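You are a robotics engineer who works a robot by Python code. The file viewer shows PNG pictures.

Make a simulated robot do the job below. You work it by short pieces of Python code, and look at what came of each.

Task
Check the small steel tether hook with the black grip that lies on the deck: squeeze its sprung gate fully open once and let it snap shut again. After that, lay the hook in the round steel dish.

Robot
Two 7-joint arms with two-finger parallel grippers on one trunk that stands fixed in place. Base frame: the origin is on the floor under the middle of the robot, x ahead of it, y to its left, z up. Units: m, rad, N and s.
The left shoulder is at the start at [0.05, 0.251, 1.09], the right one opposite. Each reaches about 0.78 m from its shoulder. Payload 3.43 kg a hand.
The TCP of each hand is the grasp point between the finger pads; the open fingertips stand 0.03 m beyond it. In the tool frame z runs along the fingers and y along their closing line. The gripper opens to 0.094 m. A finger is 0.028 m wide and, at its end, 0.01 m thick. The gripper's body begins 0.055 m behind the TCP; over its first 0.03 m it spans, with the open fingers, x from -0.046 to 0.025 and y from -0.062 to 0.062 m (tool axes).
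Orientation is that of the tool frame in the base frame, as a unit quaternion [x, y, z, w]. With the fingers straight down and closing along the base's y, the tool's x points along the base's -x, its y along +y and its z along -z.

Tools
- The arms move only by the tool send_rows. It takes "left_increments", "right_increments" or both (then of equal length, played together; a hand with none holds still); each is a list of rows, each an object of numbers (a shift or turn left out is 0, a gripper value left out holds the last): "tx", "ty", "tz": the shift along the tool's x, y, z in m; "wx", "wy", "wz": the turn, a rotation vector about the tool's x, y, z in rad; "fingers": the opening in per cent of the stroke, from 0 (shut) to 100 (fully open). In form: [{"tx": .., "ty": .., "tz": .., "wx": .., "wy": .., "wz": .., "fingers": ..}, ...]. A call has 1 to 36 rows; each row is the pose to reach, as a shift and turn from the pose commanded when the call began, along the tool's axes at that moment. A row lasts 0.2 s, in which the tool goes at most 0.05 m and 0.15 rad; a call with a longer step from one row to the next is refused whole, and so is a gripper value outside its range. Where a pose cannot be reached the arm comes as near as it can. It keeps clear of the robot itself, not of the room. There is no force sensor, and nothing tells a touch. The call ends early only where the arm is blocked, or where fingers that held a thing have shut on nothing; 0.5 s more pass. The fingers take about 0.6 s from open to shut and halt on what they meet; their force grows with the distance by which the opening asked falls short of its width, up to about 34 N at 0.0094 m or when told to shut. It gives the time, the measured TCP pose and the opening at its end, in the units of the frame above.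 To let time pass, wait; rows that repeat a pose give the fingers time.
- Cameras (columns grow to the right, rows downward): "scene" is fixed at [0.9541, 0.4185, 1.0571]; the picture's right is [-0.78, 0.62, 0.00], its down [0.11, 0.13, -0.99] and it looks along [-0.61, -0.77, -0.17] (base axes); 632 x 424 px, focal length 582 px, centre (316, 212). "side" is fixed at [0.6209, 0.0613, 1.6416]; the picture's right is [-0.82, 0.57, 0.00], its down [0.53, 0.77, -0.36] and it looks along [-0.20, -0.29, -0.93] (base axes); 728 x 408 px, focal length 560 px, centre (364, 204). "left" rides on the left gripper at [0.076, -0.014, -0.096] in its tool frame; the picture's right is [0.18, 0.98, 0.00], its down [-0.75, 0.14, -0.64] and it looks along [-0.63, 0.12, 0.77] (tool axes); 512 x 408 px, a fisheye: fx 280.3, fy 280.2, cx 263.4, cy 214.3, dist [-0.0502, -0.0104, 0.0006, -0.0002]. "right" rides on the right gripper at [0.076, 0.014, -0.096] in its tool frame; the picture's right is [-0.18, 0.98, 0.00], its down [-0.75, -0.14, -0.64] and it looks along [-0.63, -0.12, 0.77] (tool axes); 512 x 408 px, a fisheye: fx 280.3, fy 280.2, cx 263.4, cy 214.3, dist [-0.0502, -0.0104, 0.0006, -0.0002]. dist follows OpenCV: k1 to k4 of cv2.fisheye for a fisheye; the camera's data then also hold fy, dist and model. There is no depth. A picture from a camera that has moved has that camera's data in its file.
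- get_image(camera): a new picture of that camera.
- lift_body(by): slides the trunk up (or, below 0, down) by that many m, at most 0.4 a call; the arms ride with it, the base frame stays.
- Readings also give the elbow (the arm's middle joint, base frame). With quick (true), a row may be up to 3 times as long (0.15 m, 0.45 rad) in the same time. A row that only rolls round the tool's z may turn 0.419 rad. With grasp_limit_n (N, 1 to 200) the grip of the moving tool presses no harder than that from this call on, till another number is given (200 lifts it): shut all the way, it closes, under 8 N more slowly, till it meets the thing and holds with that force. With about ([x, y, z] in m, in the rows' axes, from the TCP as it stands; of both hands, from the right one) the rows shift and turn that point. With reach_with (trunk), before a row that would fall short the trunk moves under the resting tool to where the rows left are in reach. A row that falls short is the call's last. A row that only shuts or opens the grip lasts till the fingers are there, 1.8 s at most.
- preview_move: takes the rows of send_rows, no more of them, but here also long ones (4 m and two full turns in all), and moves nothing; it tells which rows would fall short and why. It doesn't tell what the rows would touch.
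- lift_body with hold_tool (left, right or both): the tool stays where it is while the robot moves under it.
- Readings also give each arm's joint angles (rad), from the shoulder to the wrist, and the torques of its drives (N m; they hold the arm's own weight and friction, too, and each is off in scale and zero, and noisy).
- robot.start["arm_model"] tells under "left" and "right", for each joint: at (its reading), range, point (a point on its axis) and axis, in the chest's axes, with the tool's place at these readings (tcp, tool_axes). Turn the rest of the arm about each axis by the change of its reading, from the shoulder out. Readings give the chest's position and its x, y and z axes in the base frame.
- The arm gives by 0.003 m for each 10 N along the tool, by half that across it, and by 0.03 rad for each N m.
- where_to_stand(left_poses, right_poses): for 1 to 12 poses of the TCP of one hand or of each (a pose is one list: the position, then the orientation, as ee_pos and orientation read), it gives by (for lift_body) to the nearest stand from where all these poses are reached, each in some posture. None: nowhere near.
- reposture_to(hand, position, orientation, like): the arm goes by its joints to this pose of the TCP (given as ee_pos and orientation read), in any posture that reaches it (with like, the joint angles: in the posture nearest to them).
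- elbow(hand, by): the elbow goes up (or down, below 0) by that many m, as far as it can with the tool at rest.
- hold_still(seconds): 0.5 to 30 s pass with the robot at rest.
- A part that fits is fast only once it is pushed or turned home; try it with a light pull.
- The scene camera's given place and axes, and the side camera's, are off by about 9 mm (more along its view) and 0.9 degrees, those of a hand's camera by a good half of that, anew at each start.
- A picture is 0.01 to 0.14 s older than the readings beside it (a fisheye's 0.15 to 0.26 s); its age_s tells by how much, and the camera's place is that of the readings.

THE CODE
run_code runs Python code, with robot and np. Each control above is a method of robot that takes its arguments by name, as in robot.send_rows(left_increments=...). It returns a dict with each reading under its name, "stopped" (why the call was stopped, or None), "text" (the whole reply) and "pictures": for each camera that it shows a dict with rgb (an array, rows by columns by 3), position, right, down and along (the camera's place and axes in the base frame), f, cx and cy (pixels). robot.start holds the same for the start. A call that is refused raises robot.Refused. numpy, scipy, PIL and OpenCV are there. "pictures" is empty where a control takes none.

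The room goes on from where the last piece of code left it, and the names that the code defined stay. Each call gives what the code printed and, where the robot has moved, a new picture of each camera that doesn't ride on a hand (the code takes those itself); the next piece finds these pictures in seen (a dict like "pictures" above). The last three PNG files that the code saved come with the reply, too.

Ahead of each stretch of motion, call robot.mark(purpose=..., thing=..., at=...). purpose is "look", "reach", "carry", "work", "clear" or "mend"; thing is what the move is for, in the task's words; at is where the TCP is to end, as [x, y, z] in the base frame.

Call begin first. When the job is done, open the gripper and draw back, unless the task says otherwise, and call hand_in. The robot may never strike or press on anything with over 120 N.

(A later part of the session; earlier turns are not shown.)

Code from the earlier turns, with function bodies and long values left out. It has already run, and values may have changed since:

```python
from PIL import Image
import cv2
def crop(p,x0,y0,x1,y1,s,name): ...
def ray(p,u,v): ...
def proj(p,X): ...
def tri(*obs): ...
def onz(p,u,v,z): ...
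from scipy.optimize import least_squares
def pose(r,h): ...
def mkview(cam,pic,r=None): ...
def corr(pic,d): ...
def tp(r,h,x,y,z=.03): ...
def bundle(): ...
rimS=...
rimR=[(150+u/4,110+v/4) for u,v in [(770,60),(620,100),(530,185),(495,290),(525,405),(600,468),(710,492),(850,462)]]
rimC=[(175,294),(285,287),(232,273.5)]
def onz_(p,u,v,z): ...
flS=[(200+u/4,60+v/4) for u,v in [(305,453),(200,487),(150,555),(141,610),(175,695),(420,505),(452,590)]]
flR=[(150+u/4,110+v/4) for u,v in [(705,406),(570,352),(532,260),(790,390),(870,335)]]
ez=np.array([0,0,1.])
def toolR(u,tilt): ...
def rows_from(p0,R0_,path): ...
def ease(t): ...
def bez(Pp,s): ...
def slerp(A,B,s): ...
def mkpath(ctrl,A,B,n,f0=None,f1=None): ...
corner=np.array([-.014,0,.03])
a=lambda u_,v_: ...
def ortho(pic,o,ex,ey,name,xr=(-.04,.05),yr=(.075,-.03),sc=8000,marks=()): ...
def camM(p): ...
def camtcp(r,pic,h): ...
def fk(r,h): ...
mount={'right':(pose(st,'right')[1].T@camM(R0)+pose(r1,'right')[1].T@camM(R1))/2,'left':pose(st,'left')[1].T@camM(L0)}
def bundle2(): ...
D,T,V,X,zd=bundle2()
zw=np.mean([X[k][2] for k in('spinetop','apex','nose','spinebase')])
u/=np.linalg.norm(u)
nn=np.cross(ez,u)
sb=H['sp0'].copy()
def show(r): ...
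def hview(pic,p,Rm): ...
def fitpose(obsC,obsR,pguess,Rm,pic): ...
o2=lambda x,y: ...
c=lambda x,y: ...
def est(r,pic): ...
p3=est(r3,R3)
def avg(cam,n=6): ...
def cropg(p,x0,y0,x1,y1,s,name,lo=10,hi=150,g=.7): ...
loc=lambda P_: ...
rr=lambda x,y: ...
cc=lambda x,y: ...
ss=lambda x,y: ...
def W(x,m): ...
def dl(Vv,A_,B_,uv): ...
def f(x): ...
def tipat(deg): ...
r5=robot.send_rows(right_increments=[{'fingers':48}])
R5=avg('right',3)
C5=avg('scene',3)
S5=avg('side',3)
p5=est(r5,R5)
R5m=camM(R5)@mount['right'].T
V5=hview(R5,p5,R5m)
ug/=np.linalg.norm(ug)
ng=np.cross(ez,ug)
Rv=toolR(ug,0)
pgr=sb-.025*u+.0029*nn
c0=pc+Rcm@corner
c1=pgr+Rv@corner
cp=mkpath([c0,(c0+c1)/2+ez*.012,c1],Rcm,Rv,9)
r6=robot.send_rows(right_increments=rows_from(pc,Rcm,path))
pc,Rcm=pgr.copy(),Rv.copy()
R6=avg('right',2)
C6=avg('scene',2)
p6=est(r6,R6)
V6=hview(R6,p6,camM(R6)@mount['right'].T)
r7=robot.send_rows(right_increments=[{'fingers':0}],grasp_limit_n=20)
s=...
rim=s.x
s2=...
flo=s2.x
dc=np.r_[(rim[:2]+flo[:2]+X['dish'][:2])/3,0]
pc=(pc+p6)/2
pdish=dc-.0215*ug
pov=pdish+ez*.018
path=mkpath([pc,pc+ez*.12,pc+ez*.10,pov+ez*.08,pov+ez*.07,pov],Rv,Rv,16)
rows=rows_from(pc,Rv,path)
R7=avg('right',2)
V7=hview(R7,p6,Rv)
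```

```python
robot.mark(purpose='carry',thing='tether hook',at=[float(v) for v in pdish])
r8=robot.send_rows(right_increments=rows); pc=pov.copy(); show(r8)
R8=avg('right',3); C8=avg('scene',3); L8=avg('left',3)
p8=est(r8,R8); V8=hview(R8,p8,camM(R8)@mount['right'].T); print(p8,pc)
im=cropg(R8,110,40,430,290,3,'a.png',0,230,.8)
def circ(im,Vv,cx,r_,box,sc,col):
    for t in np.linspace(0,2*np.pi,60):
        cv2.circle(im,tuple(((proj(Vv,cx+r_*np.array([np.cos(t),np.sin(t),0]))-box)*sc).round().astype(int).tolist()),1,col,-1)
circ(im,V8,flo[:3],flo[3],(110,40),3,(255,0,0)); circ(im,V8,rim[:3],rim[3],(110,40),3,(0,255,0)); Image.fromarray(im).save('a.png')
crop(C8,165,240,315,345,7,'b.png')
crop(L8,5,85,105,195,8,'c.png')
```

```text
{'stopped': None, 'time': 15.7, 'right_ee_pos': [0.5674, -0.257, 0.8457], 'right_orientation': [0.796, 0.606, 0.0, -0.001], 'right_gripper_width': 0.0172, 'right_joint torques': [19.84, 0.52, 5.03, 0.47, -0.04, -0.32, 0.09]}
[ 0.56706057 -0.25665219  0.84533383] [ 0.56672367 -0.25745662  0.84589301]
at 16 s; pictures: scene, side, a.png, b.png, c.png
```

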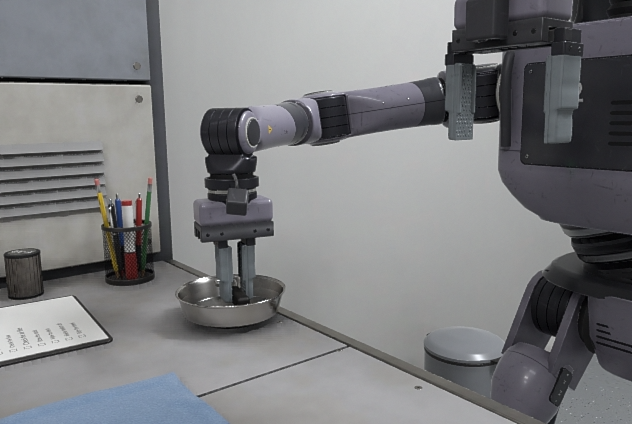

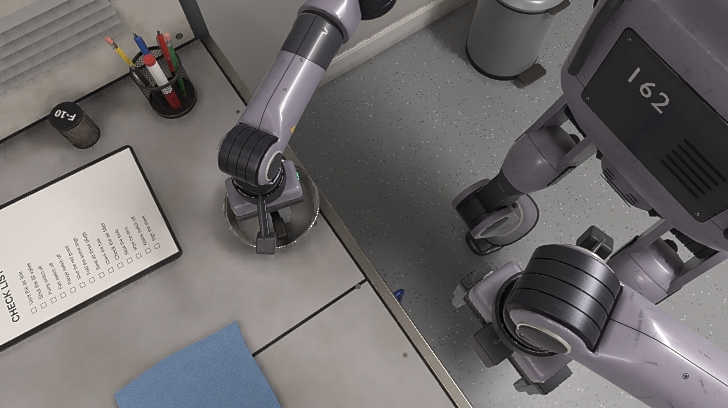

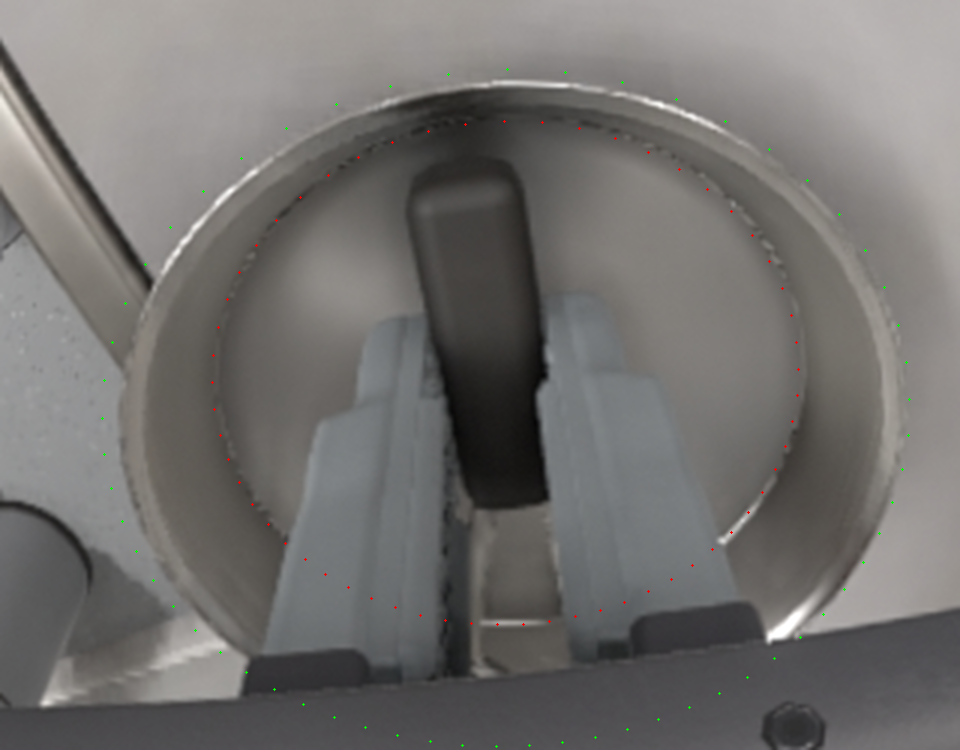

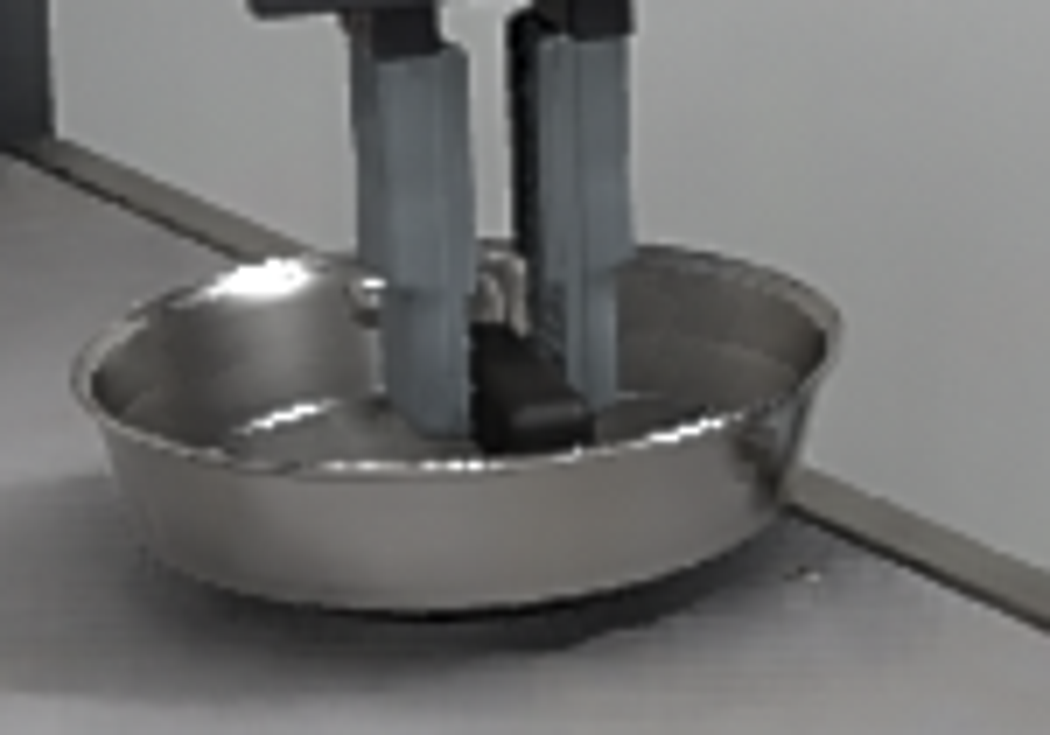

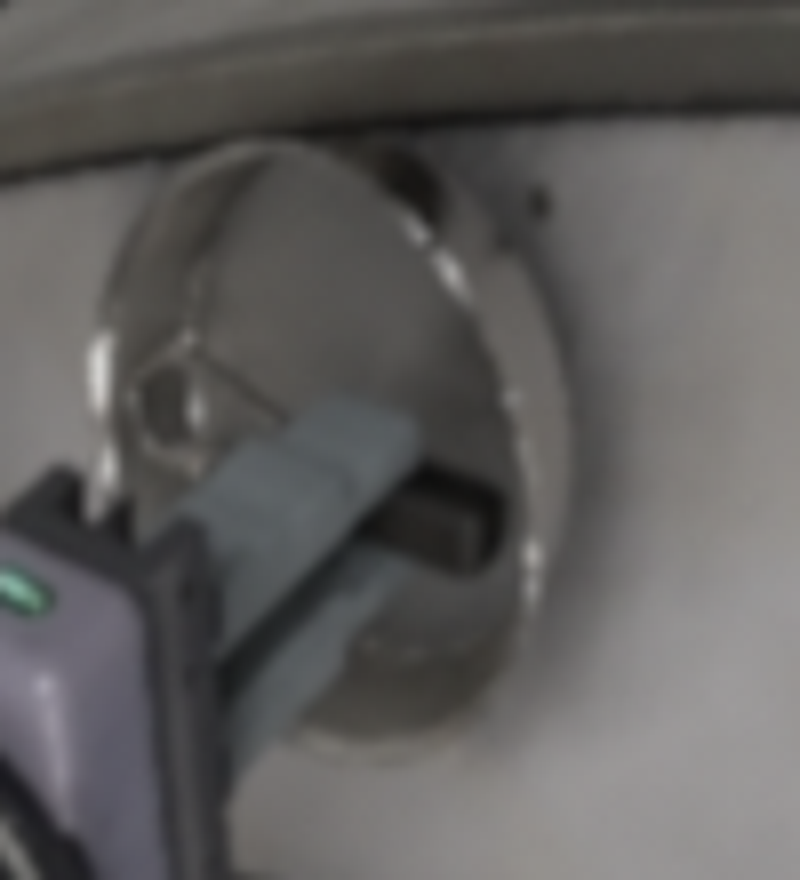

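```python
fl8=[(110+x/3,40+y/3) for x,y in [(515,623),(735,530),(803,360),(750,225),(600,125),(490,117),(335,175),(220,370),(245,498)]]
V['R8']=V8
s2=least_squares(lambda x:[np.linalg.norm(onz_(V[k],u_,v_,x[2])[:2]-x[:2])-x[3] for k,l in (('S',flS),('R0',flR),('R8',fl8)) for u_,v_ in l],flo); flo2=s2.x; print(flo2.round(4))
pdish=np.r_[flo2[:2],0]-.0215*ug; pdish[2]=p6[2]+(np.clip(flo2[2],.790,.7925)-.7797)-.0003
pc=(pc+p8)/2; print(pdish)
assert np.linalg.norm((pdish-pc)[:2])<.004
robot.mark(purpose='carry',thing='tether hook',at=[float(v) for v in pdish])
r9=robot.send_rows(right_increments=rows_from(pc,Rv,mkpath([pc,pdish+ez*.006,pdish],Rv,Rv,4))); pc=pdish.copy(); show(r9)
R9=avg('right',3); C9=avg('scene',3); L9=avg('left',3); print(est(r9,R9))
cropg(R9,110,40,430,290,3,'a.png',0,230,.8); crop(C9,165,240,315,345,7,'b.png'); crop(L9,5,85,105,195,8,'c.png')
```

```text
[ 0.561  -0.2789  0.7929  0.0623]
[ 0.5668286  -0.25820076  0.82759301]
{'stopped': None, 'time': 16.9, 'right_ee_pos': [0.5681, -0.259, 0.8287], 'right_orientation': [0.796, 0.606, 0.0, -0.001], 'right_gripper_width': 0.0172, 'right_joint torques': [19.17, -0.14, 4.5, 0.42, -0.11, -0.27, 0.07]}
[ 0.56732324 -0.25839166  0.82916371]
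at 17 s; pictures: scene, side, a.png, b.png, c.png
```

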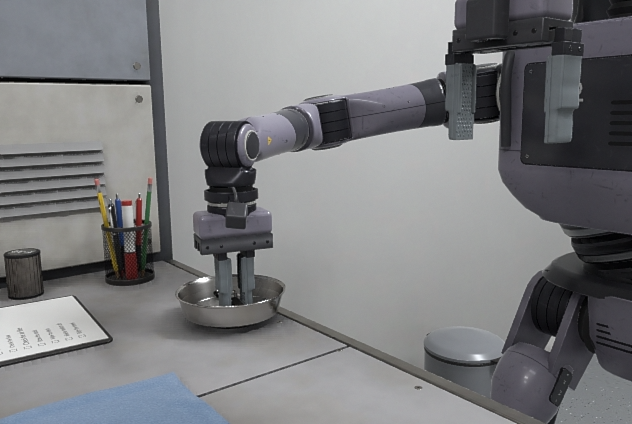

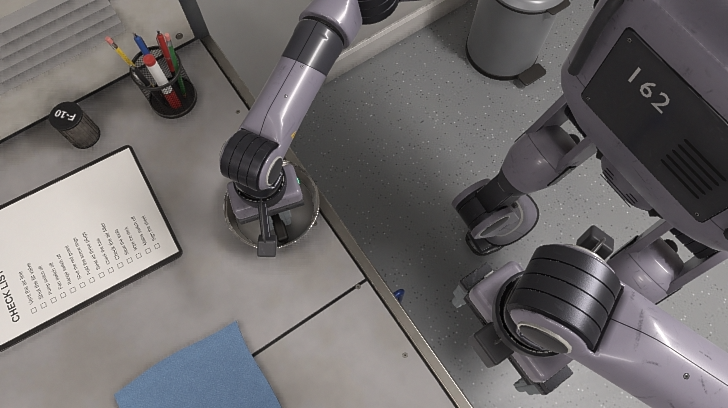

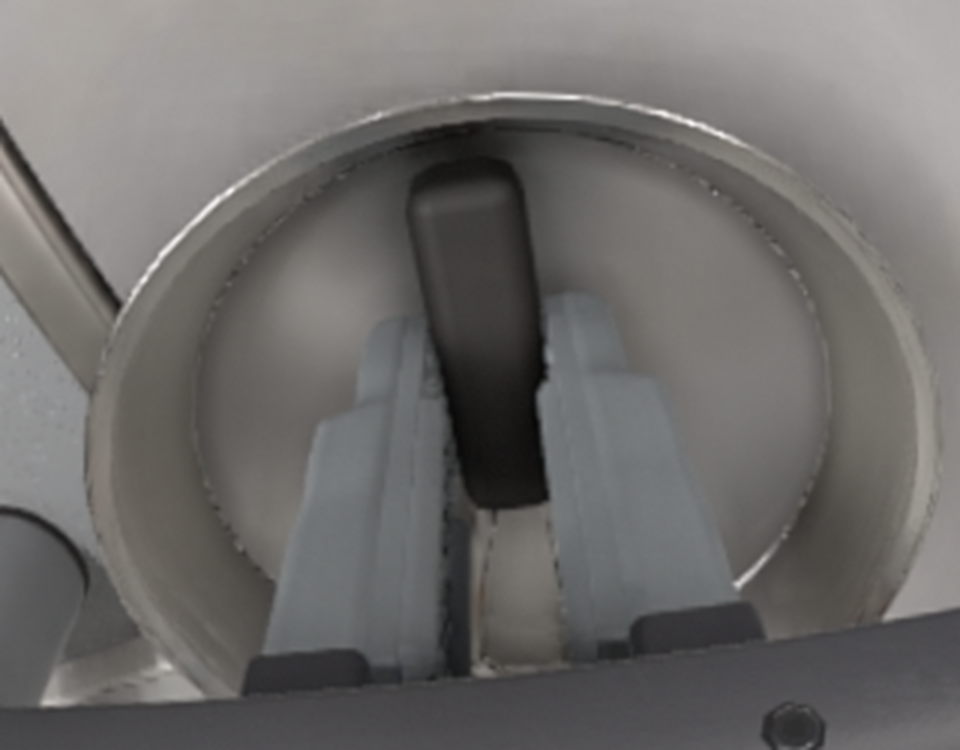

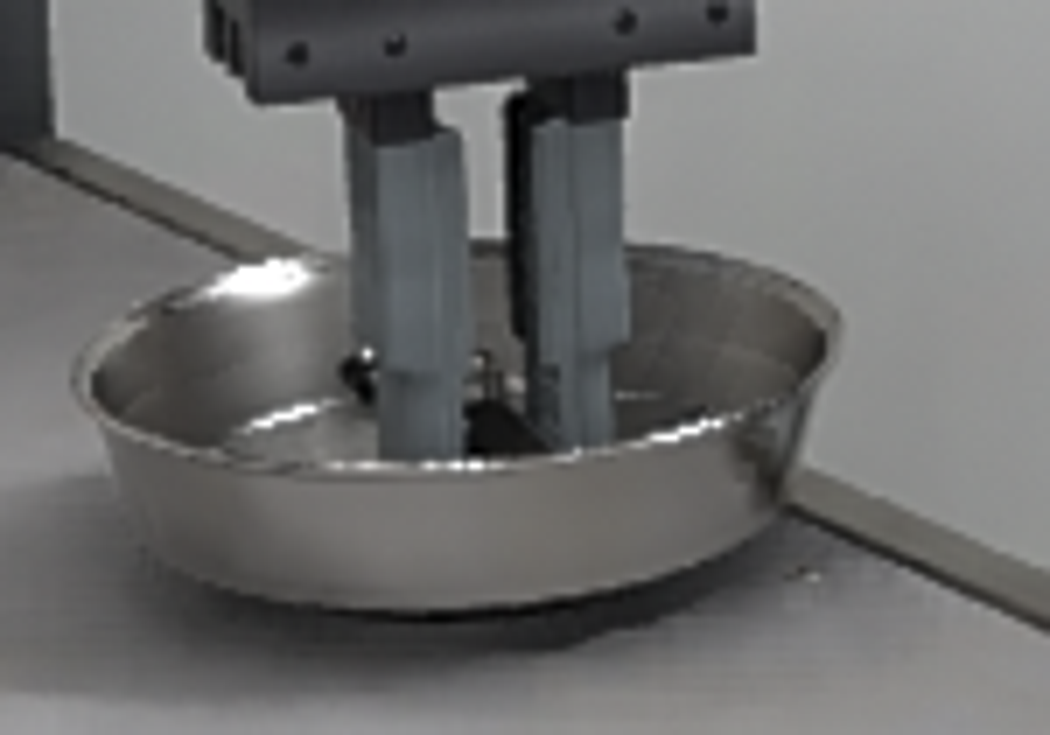

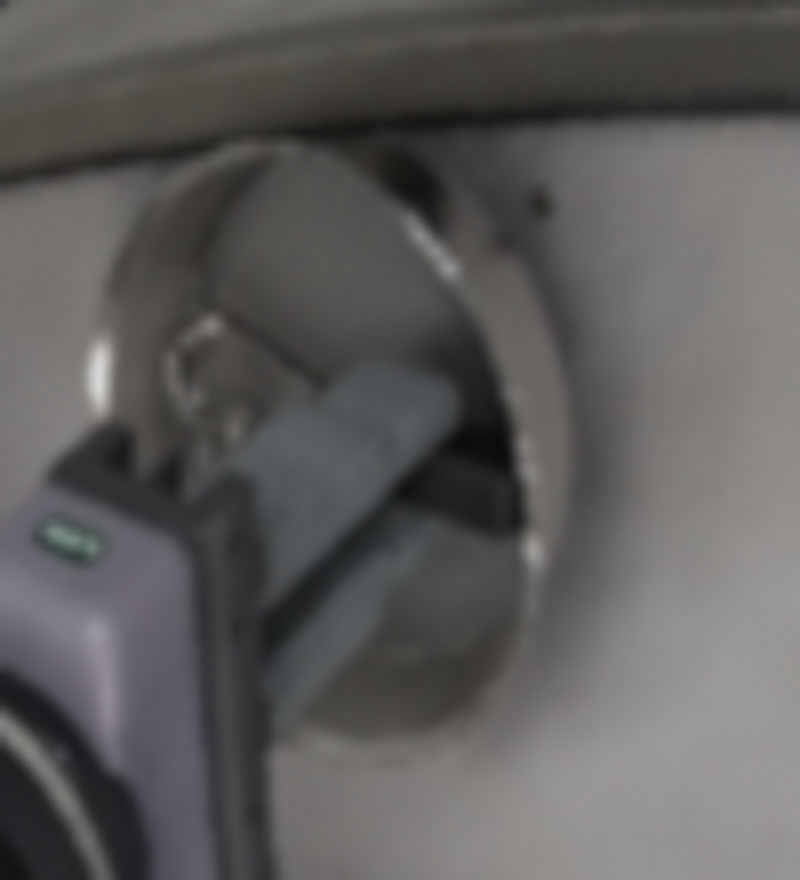

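```python
pl=pc-ez*.001-ug*.0005
pend=np.array([.50,-.28,.97])
robot.mark(purpose='clear',thing='tether hook',at=[float(v) for v in pend])
up=mkpath([pl,pl+ez*.08,pl+ez*.12,pend],Rv,Rv,9)
path=[(pl,Rv,None),(pl,Rv,42)]+[(p,Rm,100 if p[2]>.89 else None) for p,Rm,_ in up]
r10=robot.send_rows(right_increments=rows_from(pc,Rv,path)); pc=pend; show(r10)
R10=avg('right',3); C10=avg('scene',3); S10=avg('side',3)
crop(R10,0,0,512,408,2,'a.png'); crop(C10,165,240,315,345,7,'b.png'); cropg(S10,210,145,335,265,8,'c.png',0,220,.8)
```

```text
{'stopped': None, 'time': 19.9, 'right_ee_pos': [0.5003, -0.2808, 0.9698], 'right_orientation': [0.797, 0.604, 0.003, 0.002], 'right_gripper_width': 0.0933, 'right_joint torques': [17.29, -0.23, 5.73, 0.15, 0.11, -0.06, 0.05]}
at 20 s; pictures: scene, side, a.png, b.png, c.png
```

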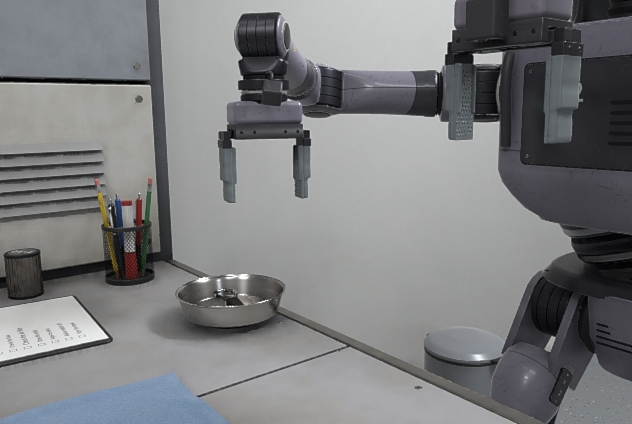

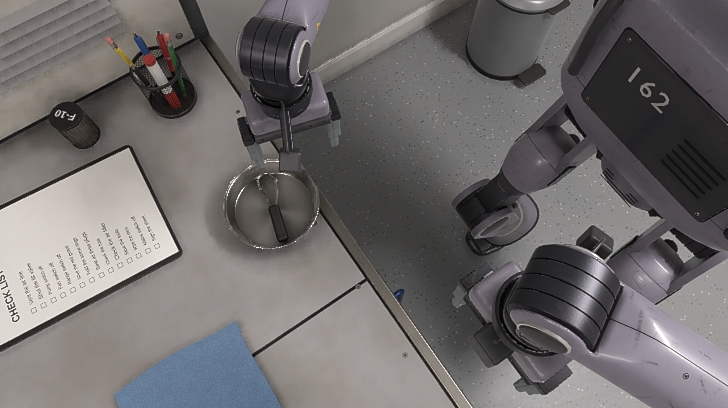

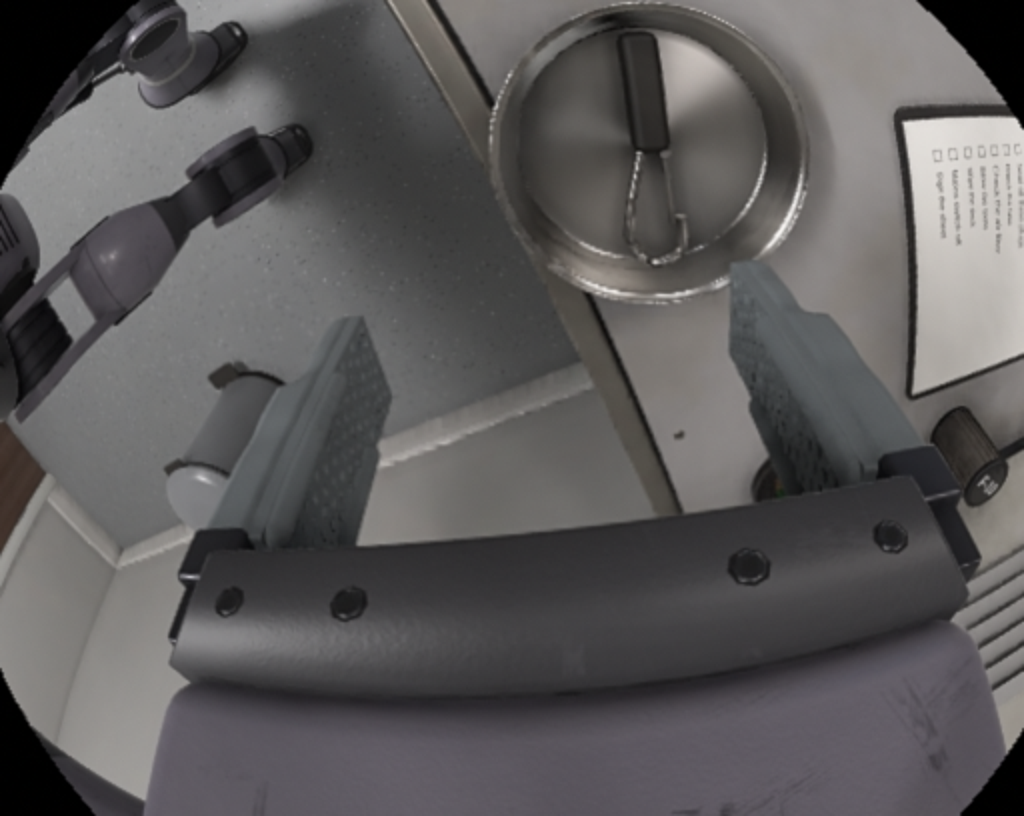

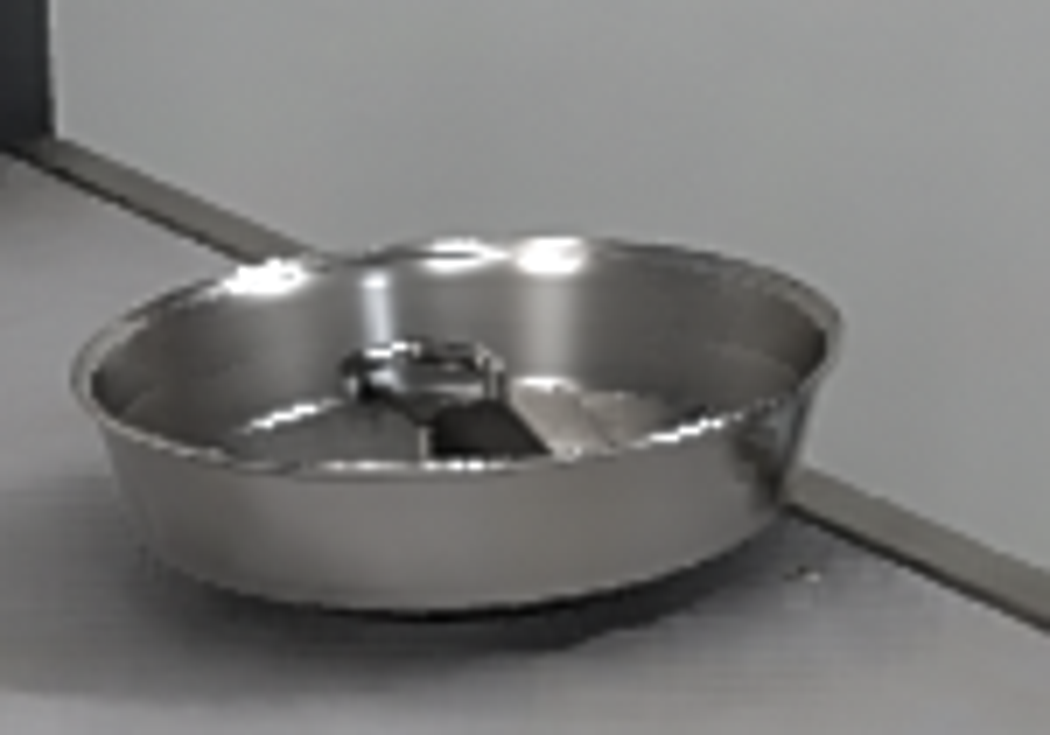

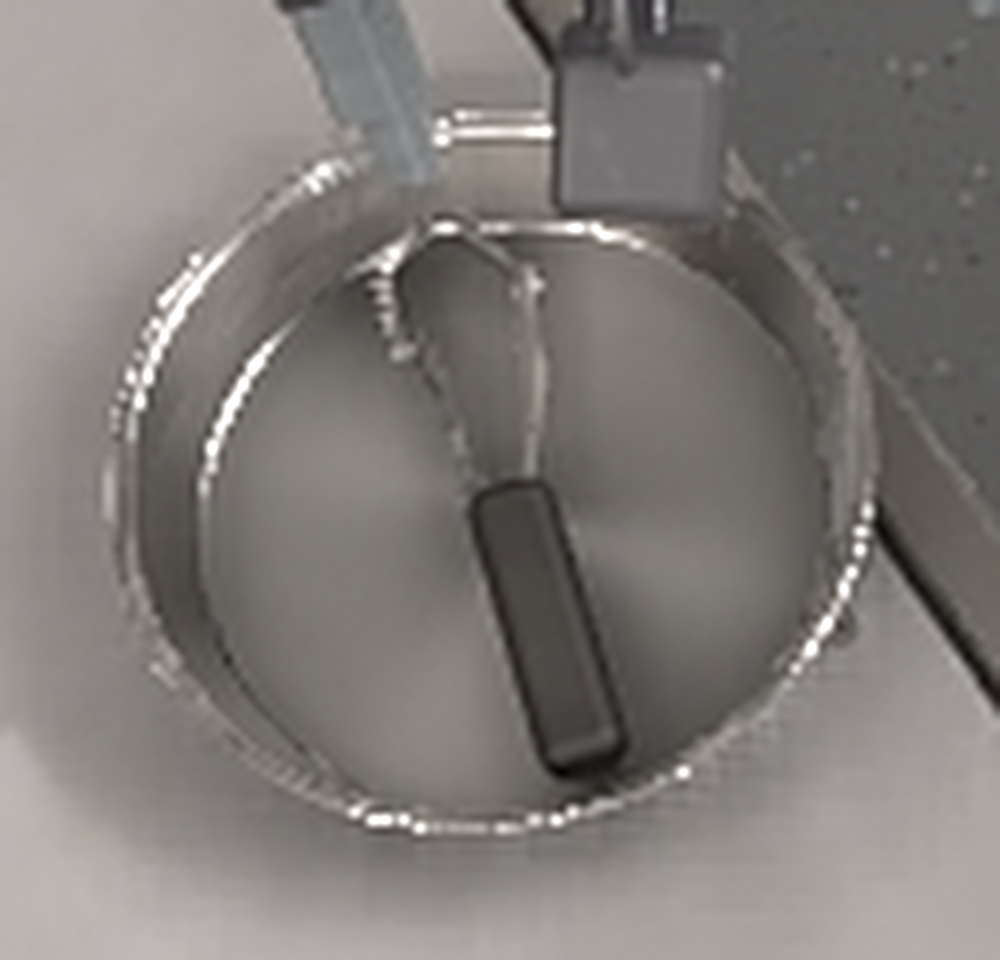

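Request:
hand_in()

```text
Handed in.
```

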